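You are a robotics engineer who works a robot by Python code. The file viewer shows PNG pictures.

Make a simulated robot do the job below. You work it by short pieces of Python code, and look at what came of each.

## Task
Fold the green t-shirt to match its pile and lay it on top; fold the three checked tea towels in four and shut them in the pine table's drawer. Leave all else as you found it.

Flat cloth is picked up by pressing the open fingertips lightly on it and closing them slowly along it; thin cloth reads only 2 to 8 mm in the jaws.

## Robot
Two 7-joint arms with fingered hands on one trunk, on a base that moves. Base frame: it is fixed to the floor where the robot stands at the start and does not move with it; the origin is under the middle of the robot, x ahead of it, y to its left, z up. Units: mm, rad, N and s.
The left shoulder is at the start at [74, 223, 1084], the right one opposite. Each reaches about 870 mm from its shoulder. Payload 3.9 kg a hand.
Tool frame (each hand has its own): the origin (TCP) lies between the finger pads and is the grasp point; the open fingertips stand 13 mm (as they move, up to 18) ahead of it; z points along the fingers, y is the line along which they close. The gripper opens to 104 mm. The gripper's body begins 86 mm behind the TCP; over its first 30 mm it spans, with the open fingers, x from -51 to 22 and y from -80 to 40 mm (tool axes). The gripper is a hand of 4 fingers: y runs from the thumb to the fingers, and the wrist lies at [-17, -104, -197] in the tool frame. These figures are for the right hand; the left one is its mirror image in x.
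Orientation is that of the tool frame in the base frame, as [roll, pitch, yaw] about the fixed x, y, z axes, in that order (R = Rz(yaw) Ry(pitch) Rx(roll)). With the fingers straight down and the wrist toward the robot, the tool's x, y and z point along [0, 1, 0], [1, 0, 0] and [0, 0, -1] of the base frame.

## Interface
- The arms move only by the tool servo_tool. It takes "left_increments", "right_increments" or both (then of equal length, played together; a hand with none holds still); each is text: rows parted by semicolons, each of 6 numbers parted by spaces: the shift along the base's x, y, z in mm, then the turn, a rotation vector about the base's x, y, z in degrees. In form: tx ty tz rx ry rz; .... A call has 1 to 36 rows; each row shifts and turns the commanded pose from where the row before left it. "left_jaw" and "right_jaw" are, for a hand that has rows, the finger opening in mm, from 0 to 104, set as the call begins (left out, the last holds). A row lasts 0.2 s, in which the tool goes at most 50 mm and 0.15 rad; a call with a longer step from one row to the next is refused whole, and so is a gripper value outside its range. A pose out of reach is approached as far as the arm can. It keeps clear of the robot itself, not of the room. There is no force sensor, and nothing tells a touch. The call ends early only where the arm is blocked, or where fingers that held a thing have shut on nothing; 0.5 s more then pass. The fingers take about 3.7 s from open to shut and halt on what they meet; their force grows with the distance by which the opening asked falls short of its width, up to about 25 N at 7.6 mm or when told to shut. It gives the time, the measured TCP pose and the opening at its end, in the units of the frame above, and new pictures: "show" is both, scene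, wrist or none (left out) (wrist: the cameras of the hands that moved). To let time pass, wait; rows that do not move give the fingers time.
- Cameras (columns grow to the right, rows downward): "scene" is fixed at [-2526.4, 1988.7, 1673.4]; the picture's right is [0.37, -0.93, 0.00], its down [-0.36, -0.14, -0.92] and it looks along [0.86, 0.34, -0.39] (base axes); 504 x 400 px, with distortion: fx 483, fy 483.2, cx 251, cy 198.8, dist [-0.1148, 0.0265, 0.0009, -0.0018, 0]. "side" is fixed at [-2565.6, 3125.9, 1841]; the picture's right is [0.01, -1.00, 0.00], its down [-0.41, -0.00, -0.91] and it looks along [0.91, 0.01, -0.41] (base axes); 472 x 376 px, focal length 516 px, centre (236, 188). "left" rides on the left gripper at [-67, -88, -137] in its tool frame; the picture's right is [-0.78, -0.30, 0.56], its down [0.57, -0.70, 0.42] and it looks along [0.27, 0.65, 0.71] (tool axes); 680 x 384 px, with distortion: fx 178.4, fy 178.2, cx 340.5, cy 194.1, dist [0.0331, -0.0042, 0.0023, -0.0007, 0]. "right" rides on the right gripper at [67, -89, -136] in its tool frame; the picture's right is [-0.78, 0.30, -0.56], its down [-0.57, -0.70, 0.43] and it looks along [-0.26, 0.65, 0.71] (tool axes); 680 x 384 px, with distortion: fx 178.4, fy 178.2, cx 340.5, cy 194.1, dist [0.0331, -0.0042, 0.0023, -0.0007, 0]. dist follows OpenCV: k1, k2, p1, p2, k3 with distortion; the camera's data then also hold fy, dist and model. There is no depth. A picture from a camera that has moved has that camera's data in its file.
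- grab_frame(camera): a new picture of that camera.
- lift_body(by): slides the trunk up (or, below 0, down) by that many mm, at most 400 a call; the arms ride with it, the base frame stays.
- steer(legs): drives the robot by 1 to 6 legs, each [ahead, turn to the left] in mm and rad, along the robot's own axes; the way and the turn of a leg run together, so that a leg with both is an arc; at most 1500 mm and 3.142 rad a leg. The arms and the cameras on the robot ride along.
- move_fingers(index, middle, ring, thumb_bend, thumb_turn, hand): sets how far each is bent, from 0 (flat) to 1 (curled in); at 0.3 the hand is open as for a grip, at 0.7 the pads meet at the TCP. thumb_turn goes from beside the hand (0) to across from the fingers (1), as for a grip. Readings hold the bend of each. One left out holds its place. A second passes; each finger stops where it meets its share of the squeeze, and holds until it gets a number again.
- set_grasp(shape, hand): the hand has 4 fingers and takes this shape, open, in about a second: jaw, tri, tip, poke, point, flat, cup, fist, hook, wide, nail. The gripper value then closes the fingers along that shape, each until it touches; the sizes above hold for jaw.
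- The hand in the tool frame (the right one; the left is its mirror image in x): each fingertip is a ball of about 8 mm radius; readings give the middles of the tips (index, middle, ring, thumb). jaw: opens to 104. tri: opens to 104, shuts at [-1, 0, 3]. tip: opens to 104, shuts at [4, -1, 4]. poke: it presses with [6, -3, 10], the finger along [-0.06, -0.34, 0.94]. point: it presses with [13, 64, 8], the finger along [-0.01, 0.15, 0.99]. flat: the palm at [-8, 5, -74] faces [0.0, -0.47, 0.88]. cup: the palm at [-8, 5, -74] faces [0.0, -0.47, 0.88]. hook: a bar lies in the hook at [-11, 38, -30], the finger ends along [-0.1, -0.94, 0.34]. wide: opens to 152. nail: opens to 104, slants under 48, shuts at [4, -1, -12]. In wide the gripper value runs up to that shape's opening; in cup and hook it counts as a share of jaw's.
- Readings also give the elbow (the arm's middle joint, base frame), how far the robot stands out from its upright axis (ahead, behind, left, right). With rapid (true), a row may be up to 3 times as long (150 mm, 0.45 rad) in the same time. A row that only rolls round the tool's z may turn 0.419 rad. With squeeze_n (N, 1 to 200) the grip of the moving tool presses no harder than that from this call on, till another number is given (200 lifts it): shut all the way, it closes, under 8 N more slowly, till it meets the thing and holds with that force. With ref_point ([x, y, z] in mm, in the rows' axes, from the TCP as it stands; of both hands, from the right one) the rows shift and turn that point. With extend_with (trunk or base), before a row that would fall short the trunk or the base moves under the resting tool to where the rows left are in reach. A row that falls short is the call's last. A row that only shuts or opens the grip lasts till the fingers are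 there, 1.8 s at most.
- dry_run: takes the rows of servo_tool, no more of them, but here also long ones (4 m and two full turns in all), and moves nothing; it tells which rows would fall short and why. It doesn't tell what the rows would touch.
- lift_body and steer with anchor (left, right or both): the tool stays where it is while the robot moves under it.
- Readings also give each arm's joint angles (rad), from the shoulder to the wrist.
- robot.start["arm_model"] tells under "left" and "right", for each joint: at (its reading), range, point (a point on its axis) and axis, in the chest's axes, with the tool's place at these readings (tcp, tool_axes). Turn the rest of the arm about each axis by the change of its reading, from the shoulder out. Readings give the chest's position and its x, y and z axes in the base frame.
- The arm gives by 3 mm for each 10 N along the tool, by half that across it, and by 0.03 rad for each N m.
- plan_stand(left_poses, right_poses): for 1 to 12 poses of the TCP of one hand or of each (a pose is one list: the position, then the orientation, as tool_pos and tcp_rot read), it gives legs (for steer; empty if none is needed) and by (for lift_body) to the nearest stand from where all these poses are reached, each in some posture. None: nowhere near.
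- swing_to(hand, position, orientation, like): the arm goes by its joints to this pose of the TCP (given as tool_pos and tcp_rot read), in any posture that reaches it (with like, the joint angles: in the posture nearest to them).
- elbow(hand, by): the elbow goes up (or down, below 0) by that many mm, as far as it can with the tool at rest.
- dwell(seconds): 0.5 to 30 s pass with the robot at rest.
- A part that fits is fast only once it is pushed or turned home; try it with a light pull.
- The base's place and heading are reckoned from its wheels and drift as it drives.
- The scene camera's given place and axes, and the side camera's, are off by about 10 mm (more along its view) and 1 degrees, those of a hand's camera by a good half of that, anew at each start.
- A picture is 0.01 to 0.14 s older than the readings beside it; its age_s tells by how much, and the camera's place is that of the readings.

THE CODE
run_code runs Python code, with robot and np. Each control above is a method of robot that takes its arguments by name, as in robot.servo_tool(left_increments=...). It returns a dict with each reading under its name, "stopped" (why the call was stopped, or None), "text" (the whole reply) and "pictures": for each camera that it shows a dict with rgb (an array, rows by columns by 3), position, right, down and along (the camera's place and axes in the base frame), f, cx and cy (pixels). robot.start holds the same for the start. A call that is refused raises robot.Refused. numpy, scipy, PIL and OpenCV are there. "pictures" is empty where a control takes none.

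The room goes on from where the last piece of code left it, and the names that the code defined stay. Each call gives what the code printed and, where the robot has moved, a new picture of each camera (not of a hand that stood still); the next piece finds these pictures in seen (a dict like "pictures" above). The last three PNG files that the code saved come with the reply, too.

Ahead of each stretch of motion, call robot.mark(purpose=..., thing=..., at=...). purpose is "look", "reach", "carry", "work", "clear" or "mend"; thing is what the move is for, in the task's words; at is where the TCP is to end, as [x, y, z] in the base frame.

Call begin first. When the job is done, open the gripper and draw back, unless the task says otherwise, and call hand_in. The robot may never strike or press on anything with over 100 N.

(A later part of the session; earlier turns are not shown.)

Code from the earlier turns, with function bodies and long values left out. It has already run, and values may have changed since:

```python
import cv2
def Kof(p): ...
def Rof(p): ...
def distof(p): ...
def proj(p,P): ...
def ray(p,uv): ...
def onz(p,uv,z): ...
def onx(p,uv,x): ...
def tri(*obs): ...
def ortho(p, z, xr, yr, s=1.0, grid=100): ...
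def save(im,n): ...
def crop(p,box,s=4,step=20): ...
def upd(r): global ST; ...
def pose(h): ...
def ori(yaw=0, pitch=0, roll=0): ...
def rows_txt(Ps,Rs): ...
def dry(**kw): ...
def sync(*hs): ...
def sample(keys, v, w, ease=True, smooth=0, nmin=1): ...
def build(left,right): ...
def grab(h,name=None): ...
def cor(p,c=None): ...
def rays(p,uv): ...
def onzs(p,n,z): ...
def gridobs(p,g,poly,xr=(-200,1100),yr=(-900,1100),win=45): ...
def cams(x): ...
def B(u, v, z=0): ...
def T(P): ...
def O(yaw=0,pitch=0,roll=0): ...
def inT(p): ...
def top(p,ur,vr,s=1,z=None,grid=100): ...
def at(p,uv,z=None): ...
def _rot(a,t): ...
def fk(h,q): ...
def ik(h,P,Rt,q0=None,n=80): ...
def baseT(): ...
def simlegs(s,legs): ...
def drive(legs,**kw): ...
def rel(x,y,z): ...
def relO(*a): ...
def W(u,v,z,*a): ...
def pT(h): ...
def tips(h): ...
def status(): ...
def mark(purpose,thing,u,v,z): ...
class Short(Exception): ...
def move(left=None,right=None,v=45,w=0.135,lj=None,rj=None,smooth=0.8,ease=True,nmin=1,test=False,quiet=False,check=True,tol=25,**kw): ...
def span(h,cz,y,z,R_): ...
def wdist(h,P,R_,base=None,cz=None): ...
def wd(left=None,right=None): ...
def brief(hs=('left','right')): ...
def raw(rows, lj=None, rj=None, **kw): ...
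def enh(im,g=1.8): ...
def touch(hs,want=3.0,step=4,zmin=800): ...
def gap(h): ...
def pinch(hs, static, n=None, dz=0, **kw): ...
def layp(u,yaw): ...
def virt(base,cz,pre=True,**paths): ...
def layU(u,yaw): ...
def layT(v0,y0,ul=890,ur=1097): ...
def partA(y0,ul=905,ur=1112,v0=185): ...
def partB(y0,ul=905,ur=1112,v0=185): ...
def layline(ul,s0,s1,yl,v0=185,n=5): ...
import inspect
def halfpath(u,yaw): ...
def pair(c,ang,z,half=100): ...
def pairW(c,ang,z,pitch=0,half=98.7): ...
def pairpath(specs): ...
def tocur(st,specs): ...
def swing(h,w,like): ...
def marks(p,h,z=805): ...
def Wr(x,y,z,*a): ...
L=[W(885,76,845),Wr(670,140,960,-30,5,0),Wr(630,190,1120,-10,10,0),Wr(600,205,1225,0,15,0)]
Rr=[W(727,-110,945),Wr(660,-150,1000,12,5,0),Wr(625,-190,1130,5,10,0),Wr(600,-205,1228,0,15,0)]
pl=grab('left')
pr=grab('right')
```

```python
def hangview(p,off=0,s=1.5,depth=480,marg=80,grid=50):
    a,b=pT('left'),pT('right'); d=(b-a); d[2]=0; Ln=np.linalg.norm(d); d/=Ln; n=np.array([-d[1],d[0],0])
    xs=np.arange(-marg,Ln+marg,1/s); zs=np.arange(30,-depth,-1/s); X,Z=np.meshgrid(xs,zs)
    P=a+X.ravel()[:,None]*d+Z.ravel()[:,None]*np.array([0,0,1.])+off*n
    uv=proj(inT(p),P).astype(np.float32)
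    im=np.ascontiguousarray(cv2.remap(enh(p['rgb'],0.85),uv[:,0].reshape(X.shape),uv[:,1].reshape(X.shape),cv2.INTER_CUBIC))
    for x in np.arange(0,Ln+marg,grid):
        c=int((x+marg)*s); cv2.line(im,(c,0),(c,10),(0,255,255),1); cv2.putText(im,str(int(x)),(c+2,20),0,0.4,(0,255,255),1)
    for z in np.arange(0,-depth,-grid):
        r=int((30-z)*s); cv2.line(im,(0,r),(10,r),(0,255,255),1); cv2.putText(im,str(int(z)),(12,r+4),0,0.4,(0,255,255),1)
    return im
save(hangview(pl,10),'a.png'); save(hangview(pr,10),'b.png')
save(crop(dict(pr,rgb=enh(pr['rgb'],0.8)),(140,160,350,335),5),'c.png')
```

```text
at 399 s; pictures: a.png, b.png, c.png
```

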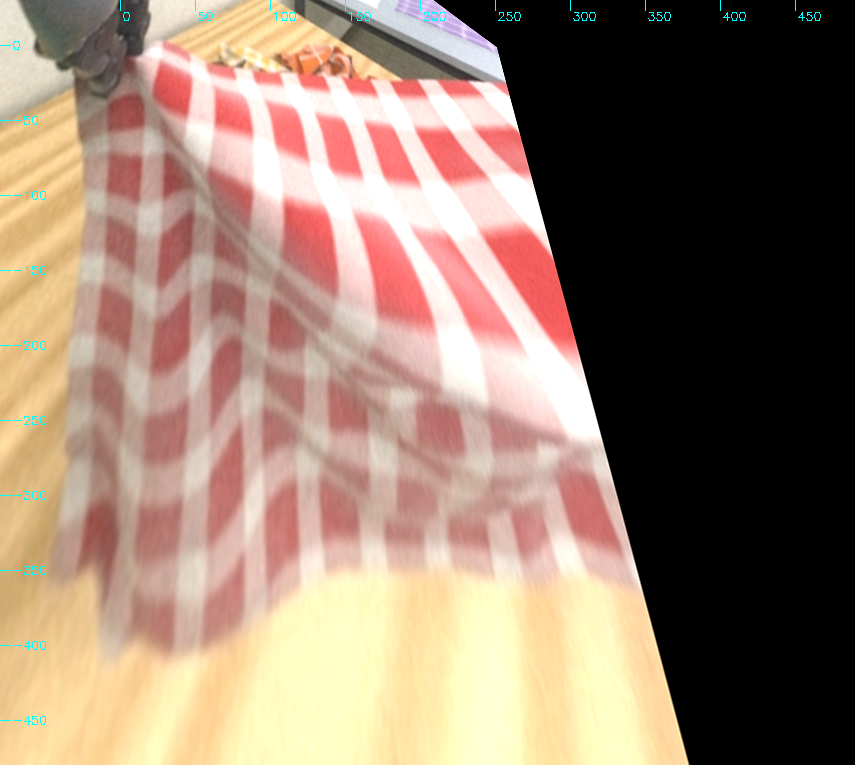

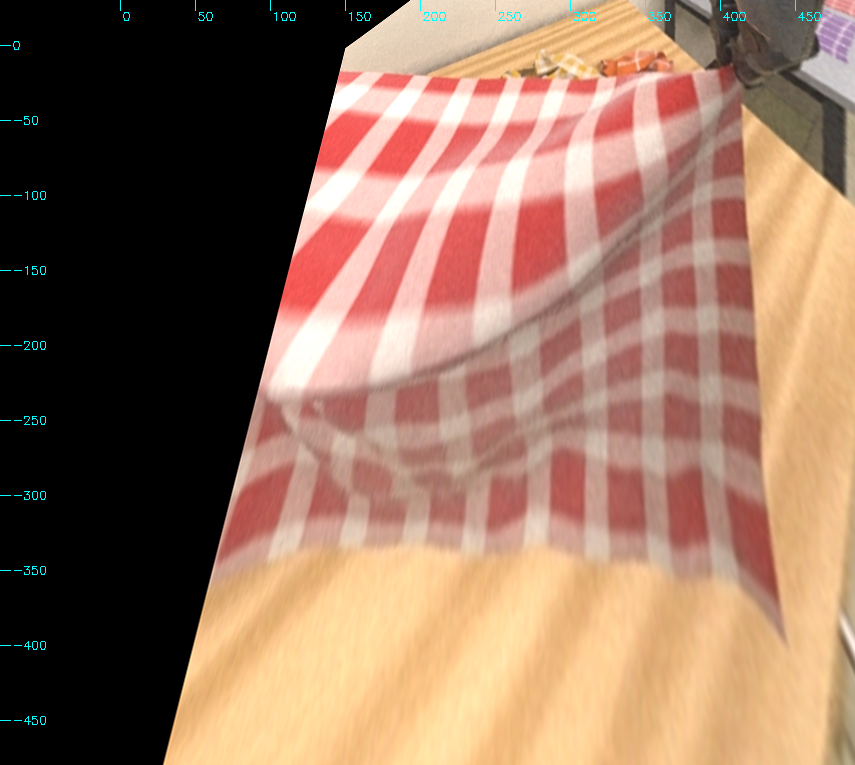

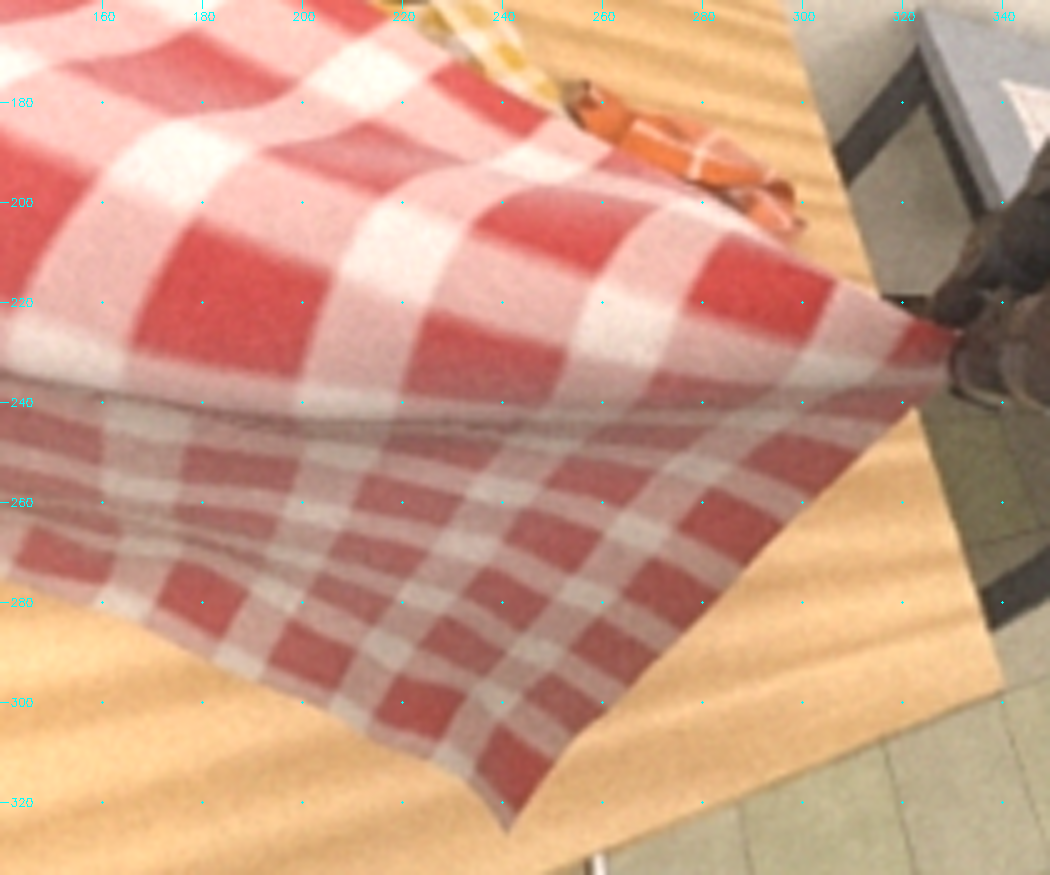

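```python
mark('carry','red checked tea towel',950,638,1200)
drive([(0,np.radians(38.5))])
move(left=[W(950,638,1205,0,15,0)],right=[W(950,202,1208,0,15,0)],v=20)
print(gap('left'),gap('right'))
pl=grab('left'); pr=grab('right')
save(hangview(pl,10),'a.png'); save(hangview(pr,10),'b.png')
```

```text
steer None baseT [280.  418.2] 0.647509832731017 out [640.0, 240.0, 540.0, 490.0]
L T [ 950.4  639.3 1204.5] err [ 0.4  1.3 -0.5] rerr 0.3 w 0.0 elb [ 539.  867. 1259.] q [0.87, 1.1, -0.7, 1.95, 0.7, -1.22, 0.96]
   tips [[-6.8, 6.6, 5.3], [10.8, 5.5, 6.2], [29.8, 0.2, -0.1], [1.4, -7.6, 3.8]]
R T [ 950.2  202.2 1208.1] err [0.2 0.2 0.1] rerr 0.4 w 0.0 elb [ 554.   23. 1179.] q [0.69, 0.81, -0.37, 1.94, 0.51, -1.43, 0.72]
   tips [[7.2, 3.6, 3.1], [-11.2, 0.9, 3.0], [-29.0, 0.1, -0.4], [-2.3, -3.4, 3.9]]
t 403.8 baseT [280.  418.2] 0.6 chest z 1309.3
(14.2, 13.1) (7.0, 4.3)
at 404 s; pictures: scene, right, left, side, a.png, b.png
```

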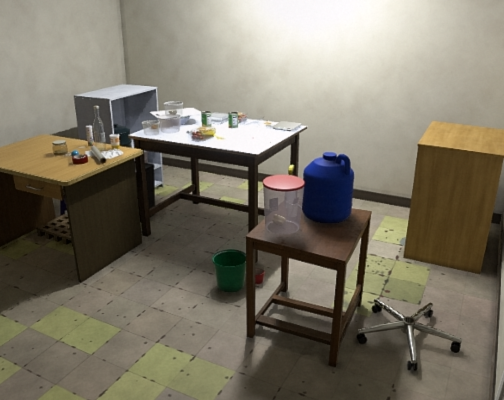

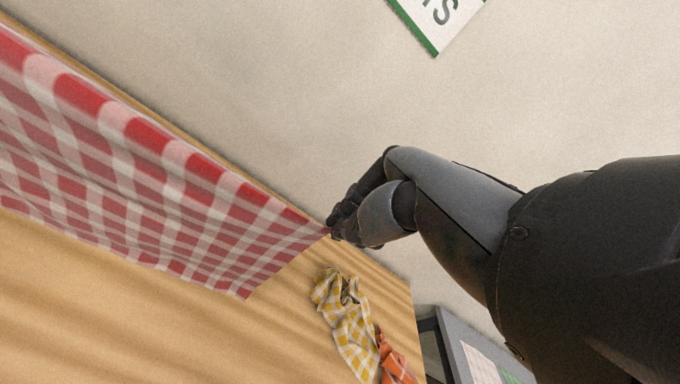

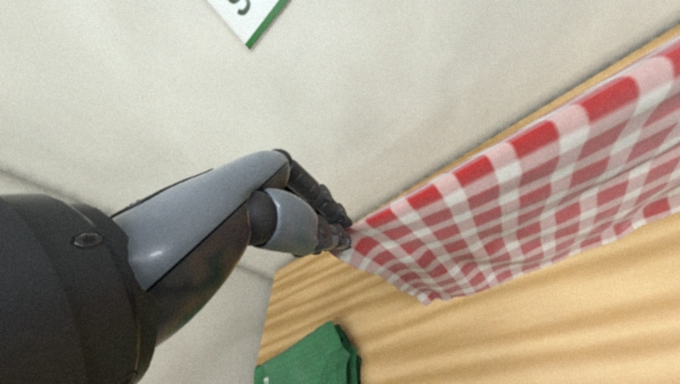

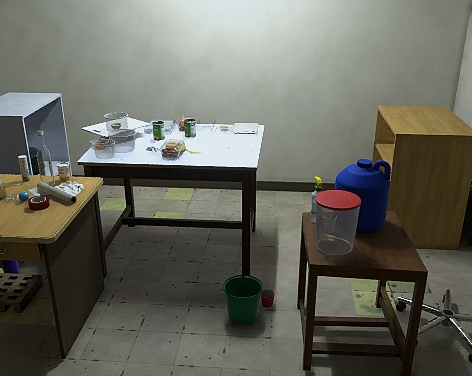

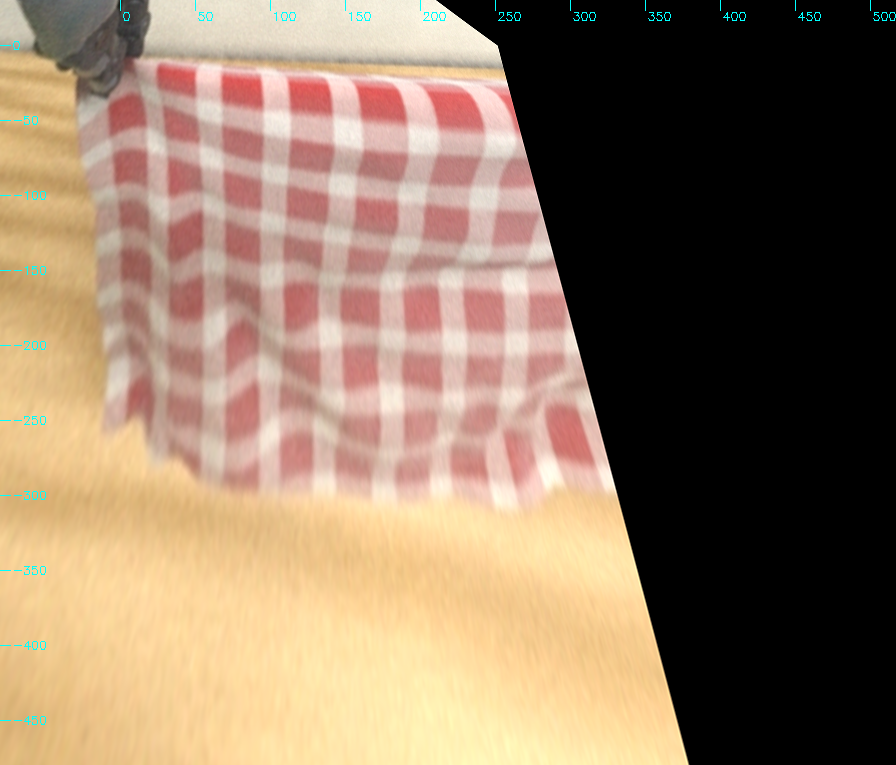

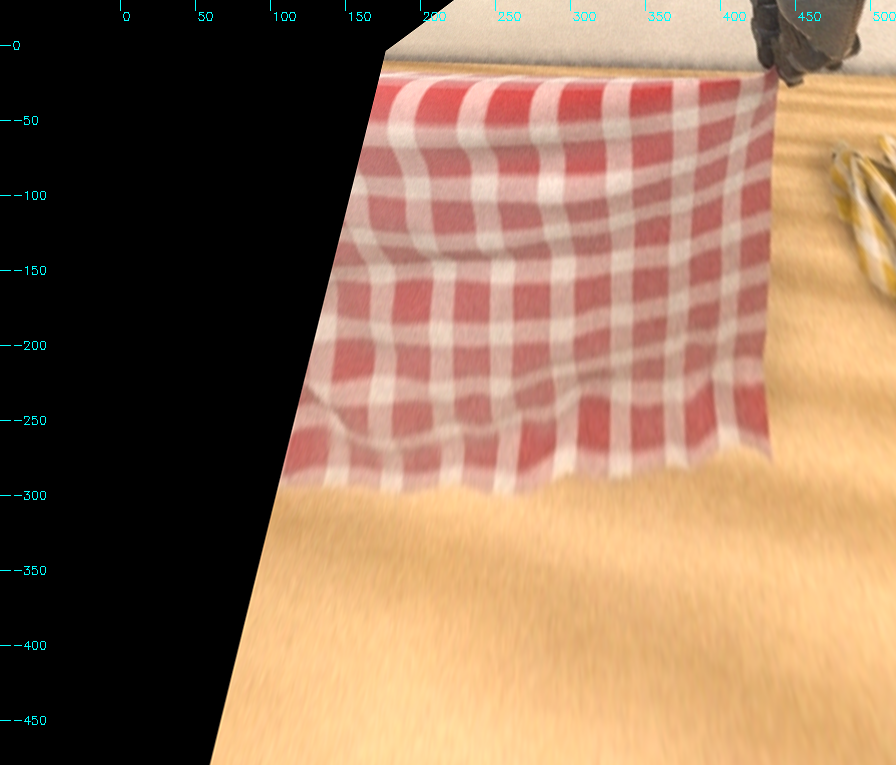

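```python
def both(specs,vl,vr,dz=3):
    return [W(s[0],vl,s[1],0,s[2],0) for s in specs],[W(s[0],vr,s[1]+dz,0,s[2],0) for s in specs]
mark('work','red checked tea towel',860,635,830)
L,Rr=both([(945,1130,12),(915,1095,10),(800,1005,5),(712,938,0)],635,205)
if move(left=L,right=Rr,test=True): move(left=L,right=Rr,v=[26,22,26,22])
pl=grab('left'); pr=grab('right')
save(top(pl,(620,1050),(120,720),1.7,z=806,grid=50),'a.png');save(top(pr,(620,1050),(120,720),1.7,z=806,grid=50),'b.png')
```

```text
10 rows: every row is in reach
L T [711.9 636.2 937.3] err [-0.1  1.2 -0.7] rerr 0.0 w 0.0 elb [ 385.  913. 1204.] q [0.12, 1.27, -0.88, 2.36, 0.15, -1.07, 1.32]
   tips [[-6.8, 6.6, 5.3], [10.8, 5.5, 6.2], [29.8, 0.2, -0.1], [1.4, -7.6, 3.8]]
R T [711.8 205.2 940.7] err [-0.2  0.2 -0.3] rerr 0.4 w 0.0 elb [ 325.  -14. 1113.] q [-0.21, 0.87, -0.52, 2.36, 0.09, -1.2, 0.92]
   tips [[7.2, 3.6, 3.1], [-11.1, 1.9, 3.0], [-29.0, 0.1, -0.4], [-1.9, -3.2, 3.1]]
t 407.9 baseT [280.  418.2] 0.6 chest z 1309.3
at 408 s; pictures: scene, right, left, side, a.png, b.png
```

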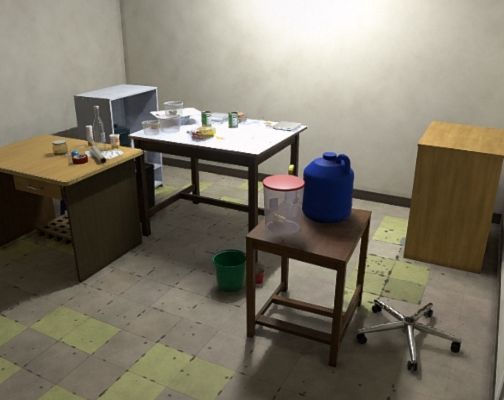

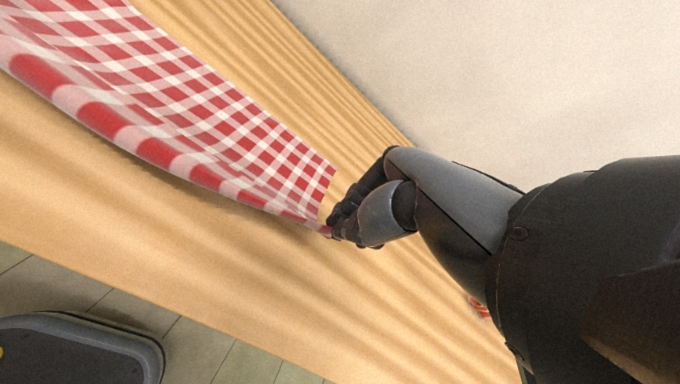

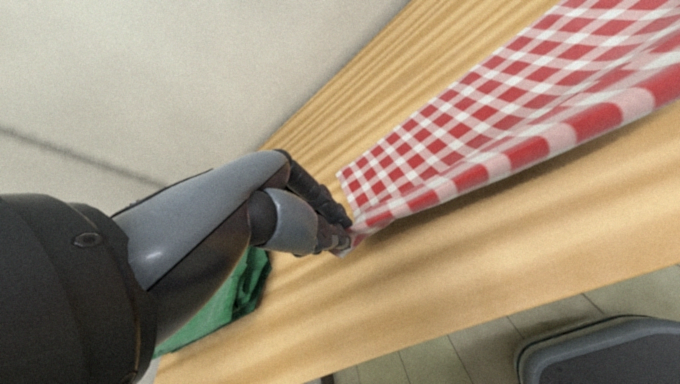

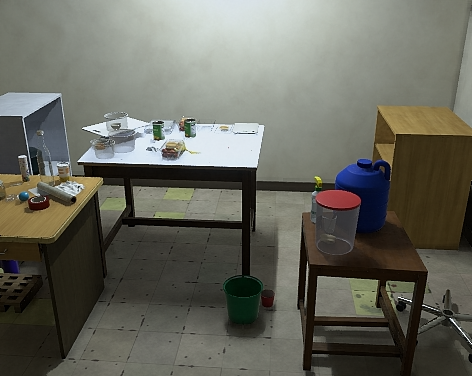

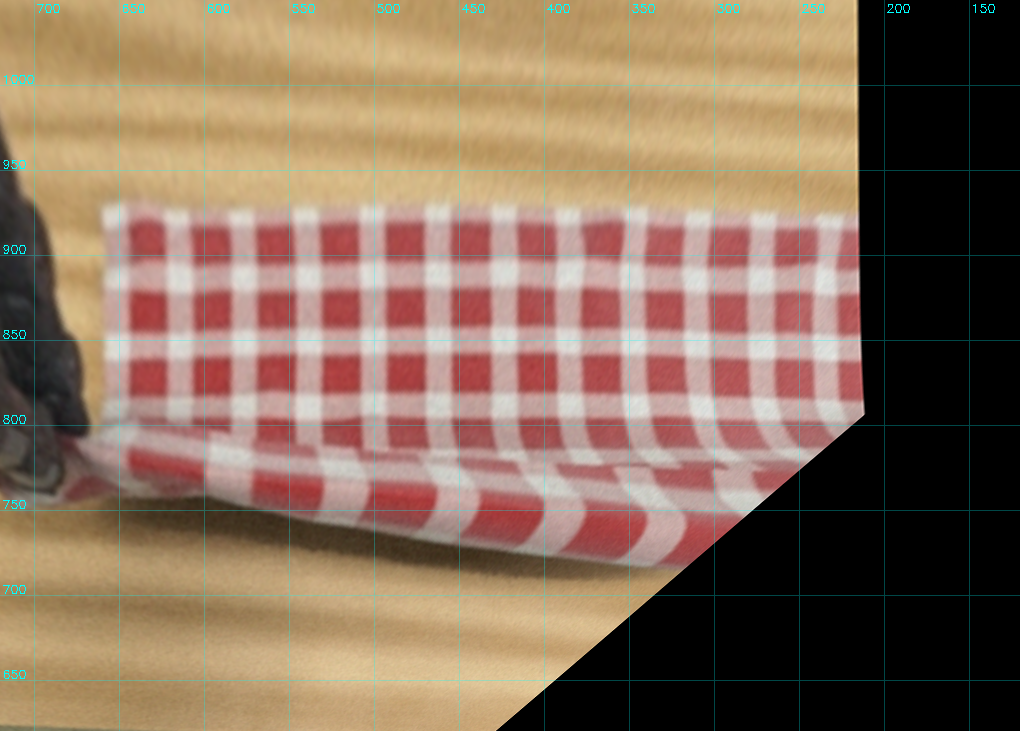

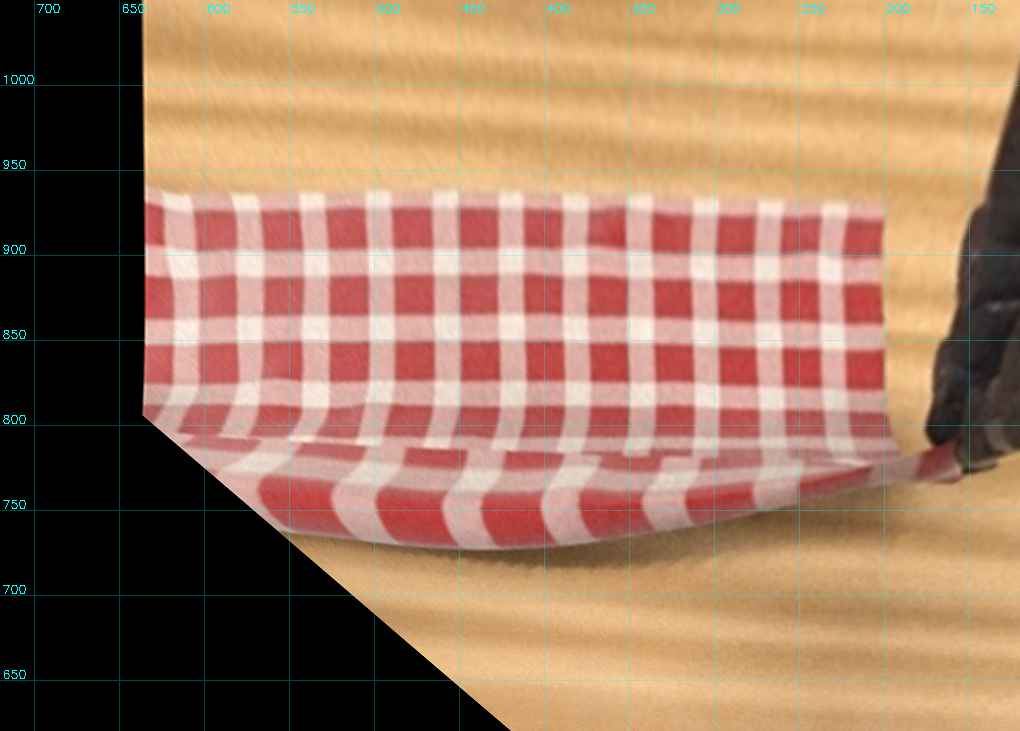

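```python
L,Rr=both([(770,935,0),(832,902,0),(874,852,0),(888,830,0)],639,209)
move(left=L,right=Rr,v=[22,22,18,12])
pl=grab('left'); pr=grab('right')
save(top(pl,(700,1000),(330,720),2.6,z=812,grid=50),'a.png');save(top(pr,(700,1000),(120,510),2.6,z=812,grid=50),'b.png')
```

```text
L T [888.4 640.5 830.4] err [0.4 1.5 0.4] rerr 0.4 w 0.0 elb [ 495.  824. 1131.] q [0.5, 0.8, -1.02, 1.52, 0.3, -0.8, 1.1]
   tips [[-6.8, 6.6, 5.3], [10.8, 5.5, 6.2], [29.8, 0.2, -0.1], [1.4, -7.6, 3.8]]
R T [887.6 210.  834.6] err [-0.4  1.   1.6] rerr 0.4 w 0.0 elb [ 465.   59. 1077.] q [0.29, 0.59, -0.66, 1.54, 0.19, -0.92, 0.8]
   tips [[7.2, 3.6, 3.1], [-11.1, 1.9, 3.0], [-29.0, 0.1, -0.4], [-1.9, -3.2, 3.1]]
t 411.1 baseT [280.  418.2] 0.6 chest z 1309.1
at 411 s; pictures: scene, right, left, side, a.png, b.png
```

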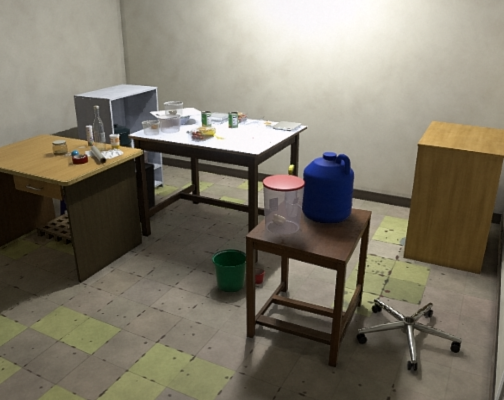

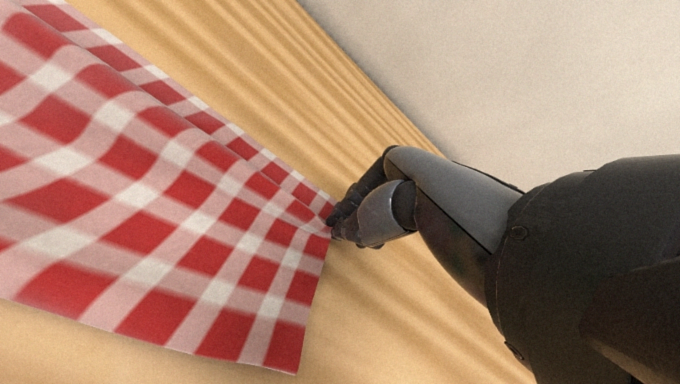

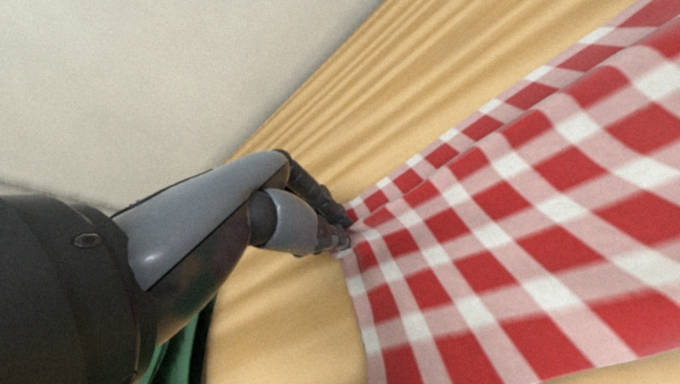

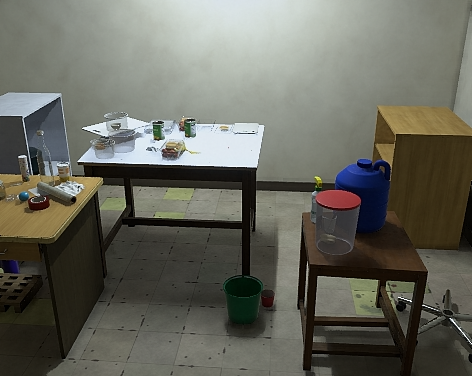

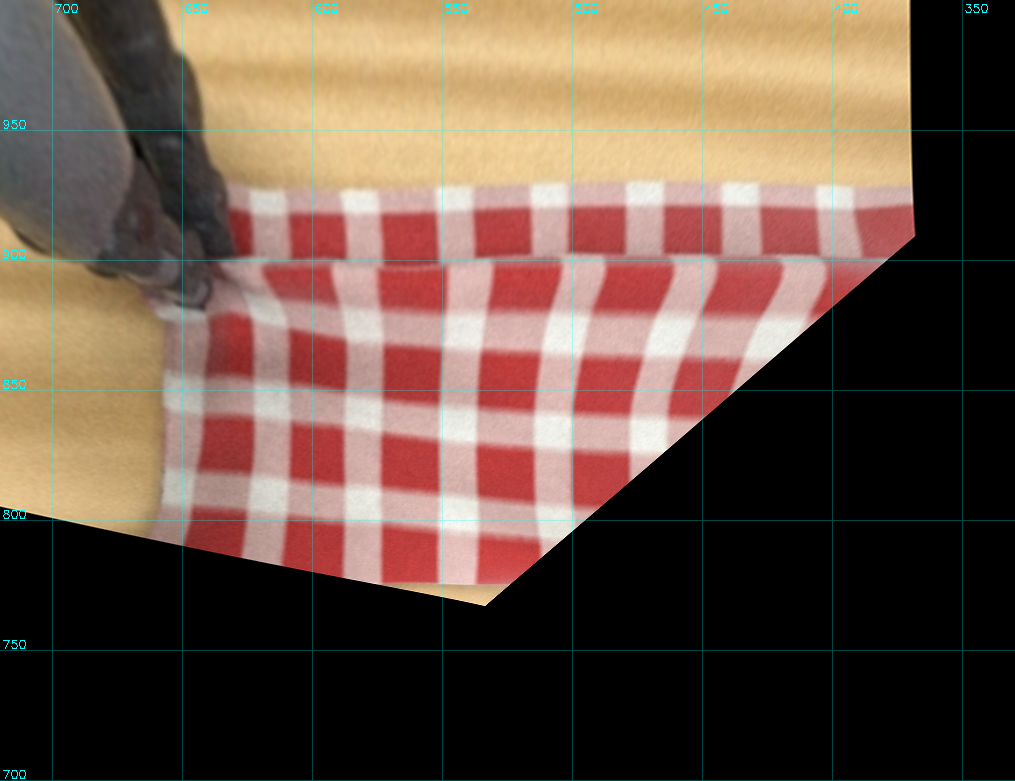

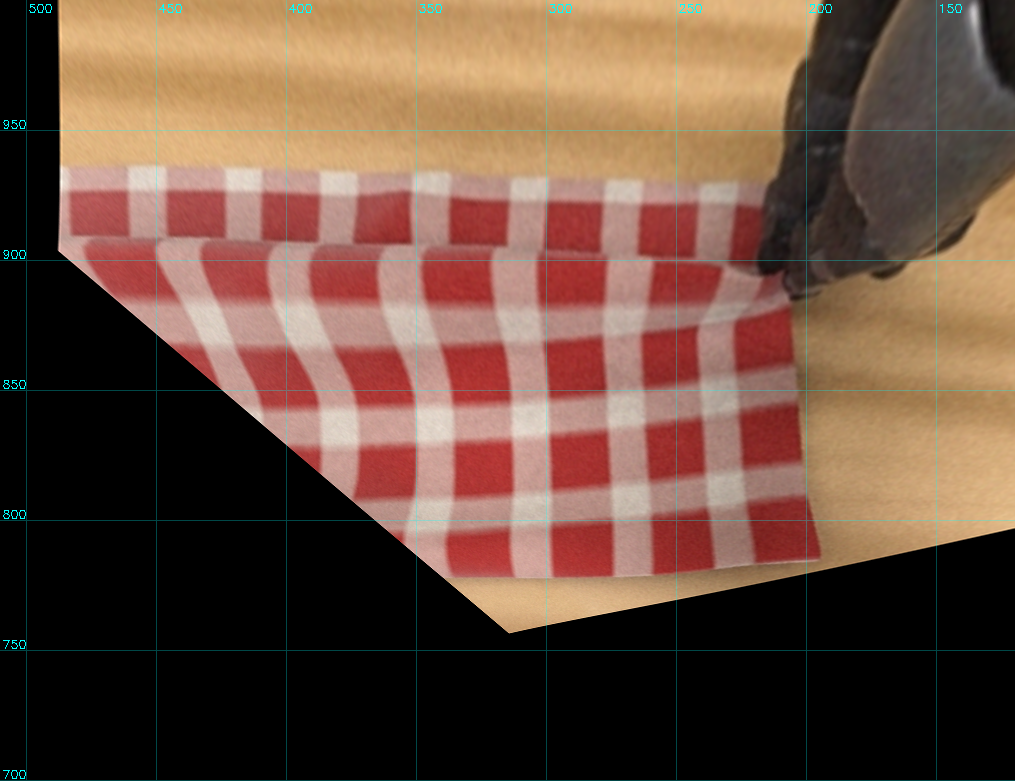

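```python
mark('clear','red checked tea towel',880,600,900)
raw({'left':[(2,-2,0),(2,-2,0)]+[(2.8,0,0)]*5,'right':[(2,2,0),(2,2,0)]+[(2.8,0,0)]*5},lj=42,rj=42)
move(left=[W(906,636,860),W(830,620,950,-20,0,0)],right=[W(906,213,863),W(860,230,950,20,0,0)],v=[20,40])
pl=grab('left'); pr=grab('right')
save(top(pl,(700,1020),(150,720),1.9,z=808,grid=50),'a.png');save(top(pr,(700,1020),(150,720),1.9,z=808,grid=50),'b.png')
```

```text
L T [831.1 622.  949.9] err [ 1.1  2.  -0.1] rerr 0.3 w 42.3 elb [ 472.  891. 1211.] q [0.52, 1.17, -0.97, 2.04, 0.61, -0.83, 0.81]
   tips [[-8.9, 29.3, 4.3], [10.8, 28.5, 2.9], [31.9, 28.8, 0.7], [-0.6, -29.6, 3.2]]
R T [859.6 231.1 949.9] err [-0.4  1.1 -0.1] rerr 0.3 w 42.9 elb [ 466.    2. 1125.] q [0.32, 0.84, -0.6, 1.93, 0.58, -1.06, 0.49]
   tips [[8.8, 27.9, 5.0], [-11.2, 28.3, 4.1], [-32.4, 29.1, -0.1], [0.1, -29.5, 2.6]]
t 414.8 baseT [280.  418.2] 0.6 chest z 1308.9
at 415 s; pictures: scene, right, left, side, a.png, b.png
```

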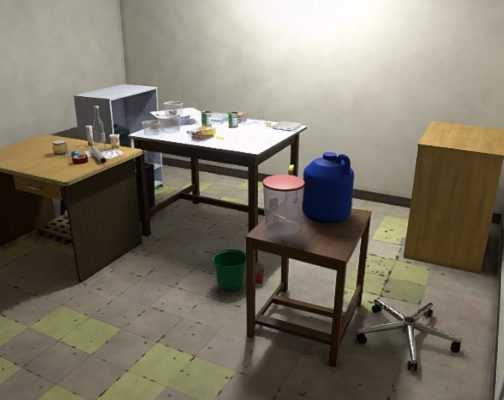

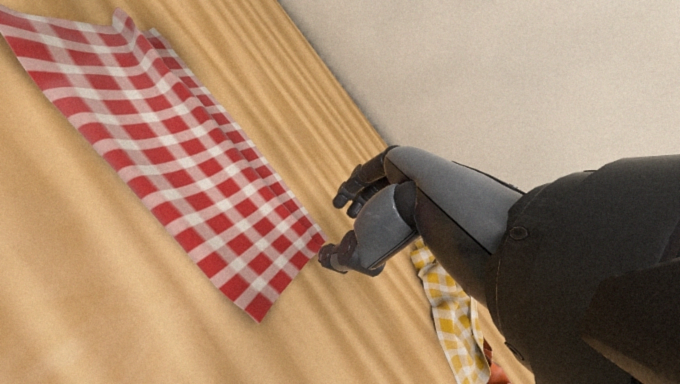

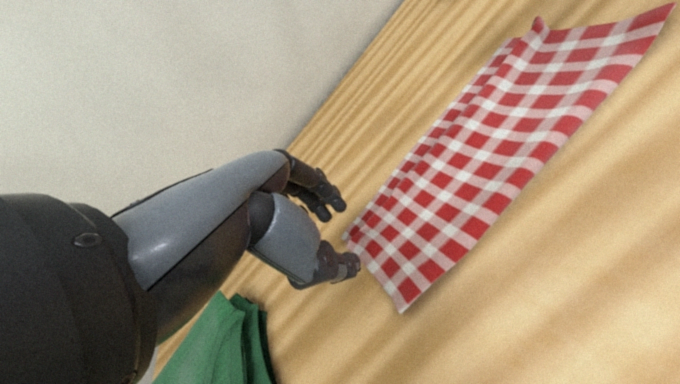

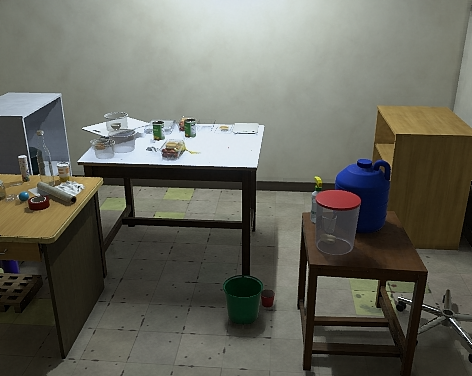

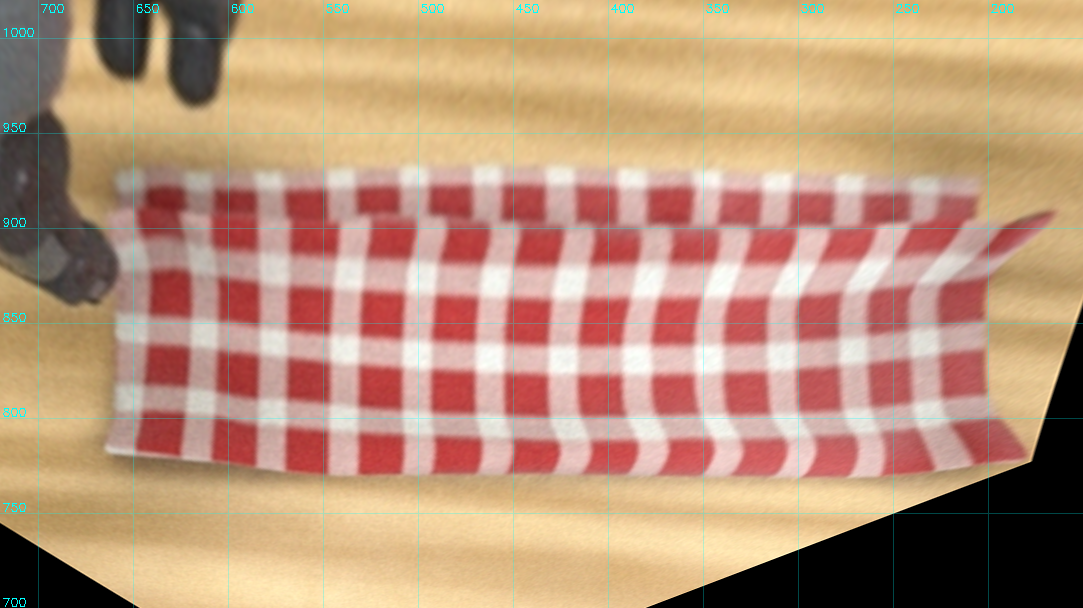

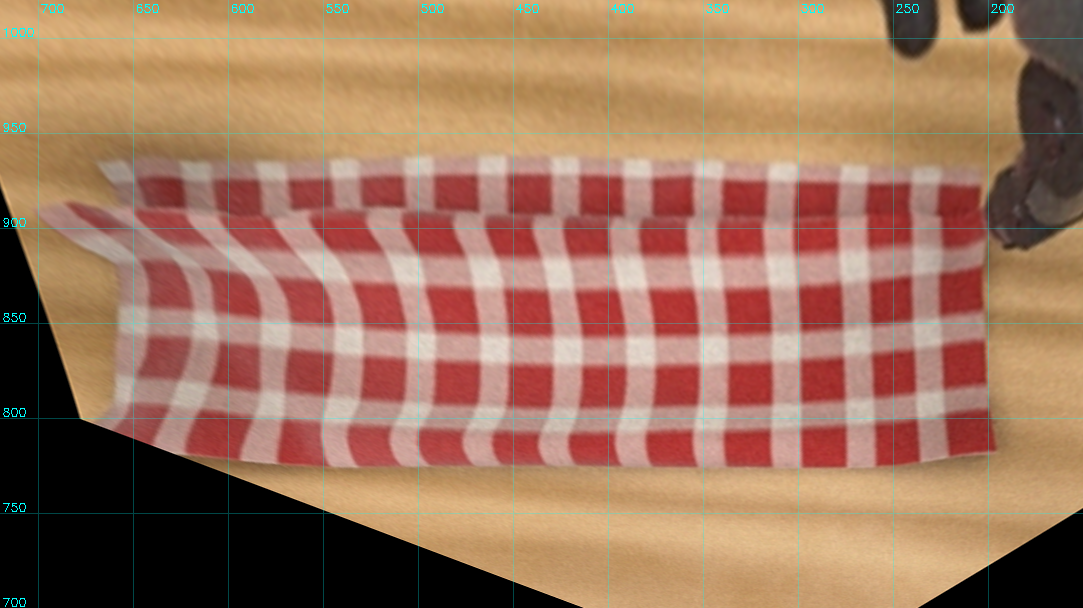

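```python
st=(140,50,0)
for ch in (1200,1250,1310):
    print(ch,'lay strip',virt(st,ch,left=[W(800,290,990,0,0,0),W(670,290,825)],right=[W(800,-130,990,0,0,0),W(670,-130,825)]))
    print(ch,'fold2+drawer',virt(st,ch,left=[W(680,80,900,-90,0,0),W(680,80,815),W(680,80,1070),W(430,-200,1000),W(430,-200,900),W(430,10,680)],right=[W(795,80,900,90,0,0),W(795,80,815),W(795,80,1070),W(545,-200,1000),W(545,-200,900),W(545,10,680)]))
    print(ch,'handle',virt(st,ch,right=[W(500,-170,780,0,45,0),W(578,-170,705),W(430,-170,705),W(280,-170,705)]))
    print(ch,'fold1',virt(st,ch,left=[W(860,290,1200,0,15,0),W(620,290,940,0,0,0),W(800,290,825)],right=[W(860,-130,1200,0,15,0),W(620,-130,940,0,0,0),W(800,-130,825)]))
```

```text
1200 lay strip every row is in reach
1200 fold2+drawer every row is in reach
1200 handle every row is in reach
1200 fold1 every row is in reach
1250 lay strip every row is in reach
1250 fold2+drawer right hand would fall short: row 4 (row 4: the arm is stretched; short by 16.0 mm and 0.0 rad; another posture of the arm reaches the last pose; with 
1250 handle every row is in reach
1250 fold1 every row is in reach
1310 lay strip every row is in reach
1310 fold2+drawer right hand would fall short: row 4, 5 (row 4: the arm is stretched; short by 74.0 mm and 0.0 rad; another posture of the arm reaches the last pose; wi
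1310 handle every row is in reach
1310 fold1 every row is in reach
at 415 s; pictures: scene, side
```

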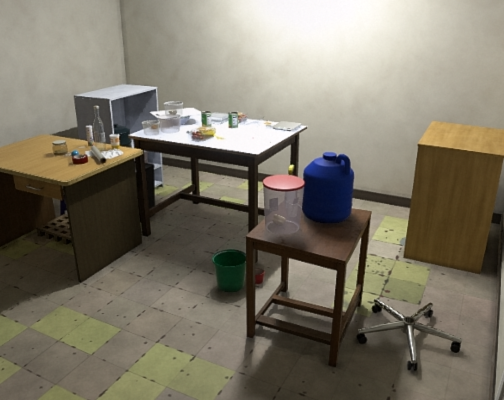

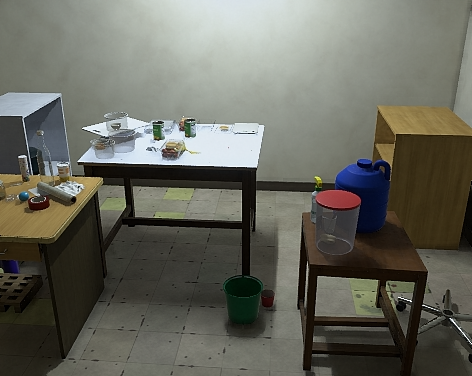

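```python
mark('mend','red checked tea towel',787,638,815)
move(left=[W(790,638,870,0,0,0),W(788,638,840),W(788,638,815)],right=[W(790,222,874,0,0,0),W(788,222,844),W(788,222,819)],v=[40,25,14],lj=38,rj=38,quiet=True)
touch(['left','right'],want=4)
pinch(['left','right'],static='fingers')
pl=grab('left'); pr=grab('right')
print(pT('left'),pT('right'))
save(crop(dict(pl,rgb=enh(pl['rgb'],0.8)),(270,150,450,330),4),'a.png'); save(crop(dict(pr,rgb=enh(pr['rgb'],0.8)),(230,150,410,330),4),'b.png')
```

```text
L cmd z 811.0 err [0.7 2.  3.2] rot [ 0.1 -0.6 -0. ] w 38.6 tips [[-9.0, 25.9, 4.4], [11.4, 26.2, 3.0], [32.6, 26.9, 0.5], [0.0, -27.9, 2.9]] [0.56, 0.56, 0.56, 0.54, 1.0]
R cmd z 815.0 err [0.7 0.4 3.3] rot [-0.  -0.5 -0. ] w 37.7 tips [[8.6, 25.7, 3.9], [-11.1, 26.8, 3.1], [-31.8, 27.4, -0.3], [-0.4, -26.7, 3.0]] [0.56, 0.56, 0.55, 0.56, 1.0]
L cmd z 811.0 err [-0.8  0.4  3.3] rot [-0.1 -0.4 -0.1] w 0.0 tips [[-7.4, 2.1, 3.8], [10.4, 1.6, 2.0], [29.0, 1.1, 0.6], [1.5, -12.8, 3.0]] [0.71, 0.72, 0.72, 0.66, 1.0]
R cmd z 815.0 err [-0.2  1.5  4. ] rot [ 0.1 -0.3  0.1] w 0.0 tips [[7.4, 4.0, 4.3], [-11.0, 6.5, 4.5], [-28.7, 1.0, 0.7], [-1.9, -11.5, 2.8]] [0.7, 0.71, 0.71, 0.7, 1.0]
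gap {'left': (14.9, 14.4), 'right': (15.5, 18.0)}
[806.8 638.4 814.3] [807.4 223.5 819. ]
at 420 s; pictures: scene, right, left, side, a.png, b.png
```

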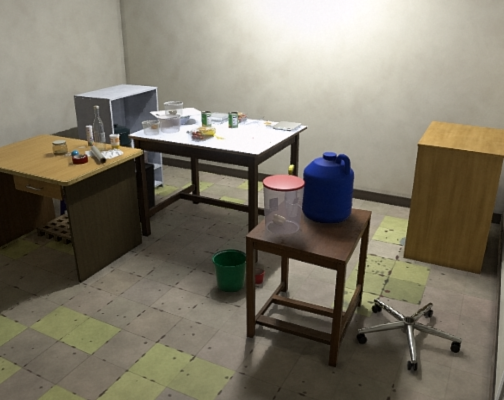

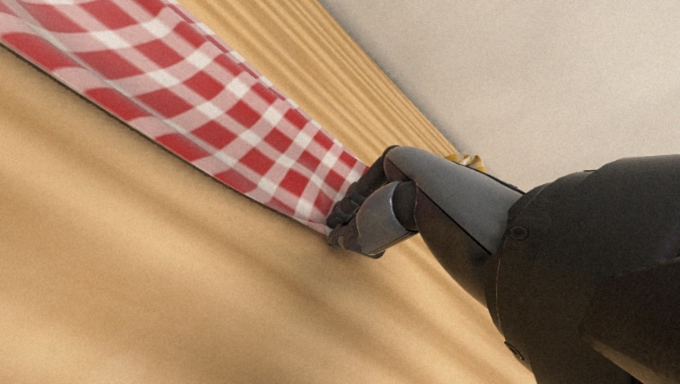

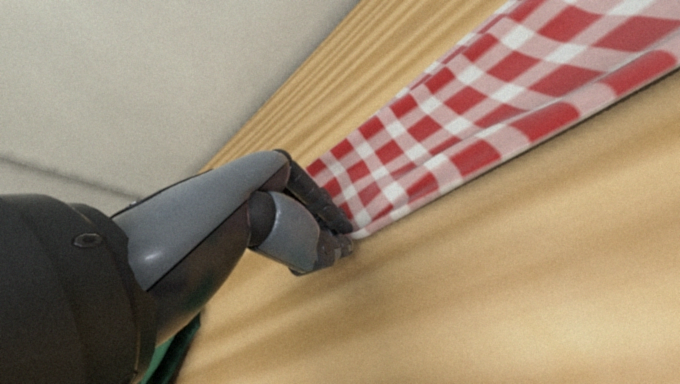

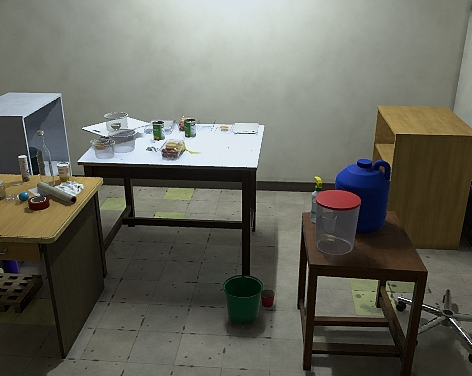

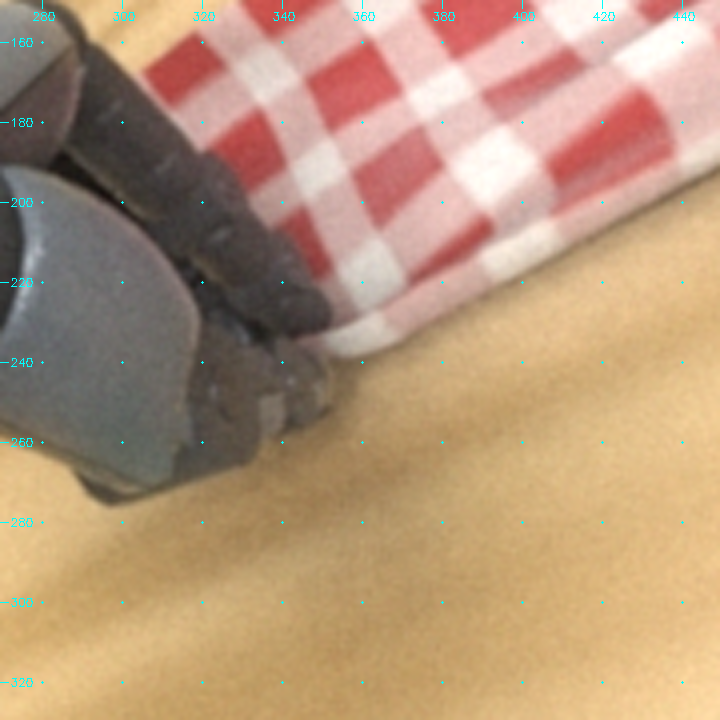

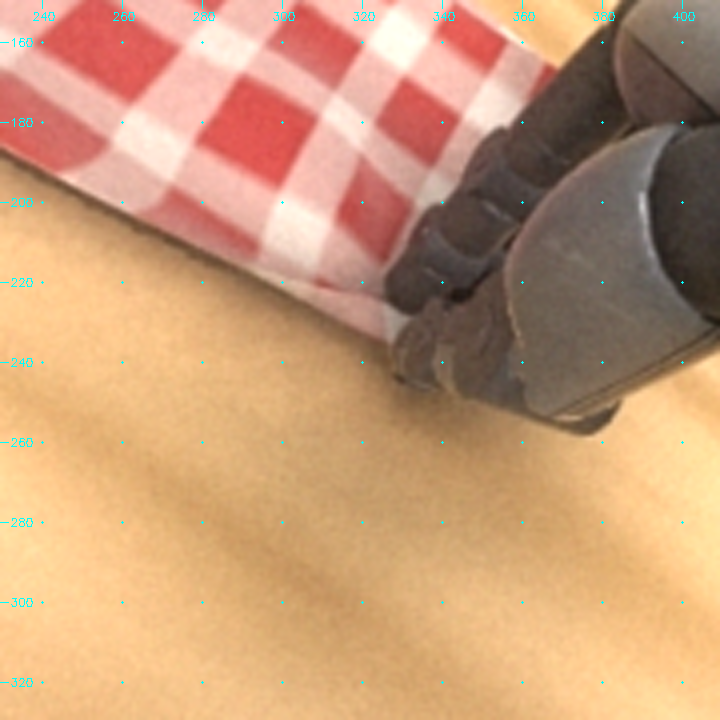

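```python
mark('mend','red checked tea towel',870,638,1000)
move(left=[W(812,638,850),W(850,638,930),W(870,638,1000)],right=[W(812,223,854),W(850,223,934),W(870,223,1004)],v=[15,30,30])
print(gap('left'),gap('right'))
pl=grab('left'); pr=grab('right')
save(hangview(pl,0,s=2,depth=240),'a.png'); save(hangview(pr,0,s=2,depth=240),'b.png')
```

```text
L T [870.3 640.2 999.6] err [ 0.3  2.2 -0.4] rerr 0.3 w 0.0 elb [ 493.  877. 1204.] q [0.59, 1.09, -0.87, 2.0, 0.58, -1.12, 1.06]
   tips [[-7.1, 3.1, 4.6], [11.3, 1.8, 2.7], [29.6, -0.3, 0.2], [1.6, -10.6, 2.0]]
R T [ 869.6  223.9 1003.9] err [-0.4  0.9 -0.1] rerr 0.4 w 0.0 elb [ 480.   28. 1108.] q [0.35, 0.72, -0.51, 1.98, 0.38, -1.36, 0.78]
   tips [[7.6, 2.8, 3.5], [-11.0, 6.5, 4.5], [-28.7, 1.0, 0.7], [-2.0, -5.5, 1.6]]
t 422.1 baseT [279.9 418.2] 0.6 chest z 1308.3
(13.7, 12.4) (8.3, 12.0)
at 422 s; pictures: scene, right, left, side, a.png, b.png
```

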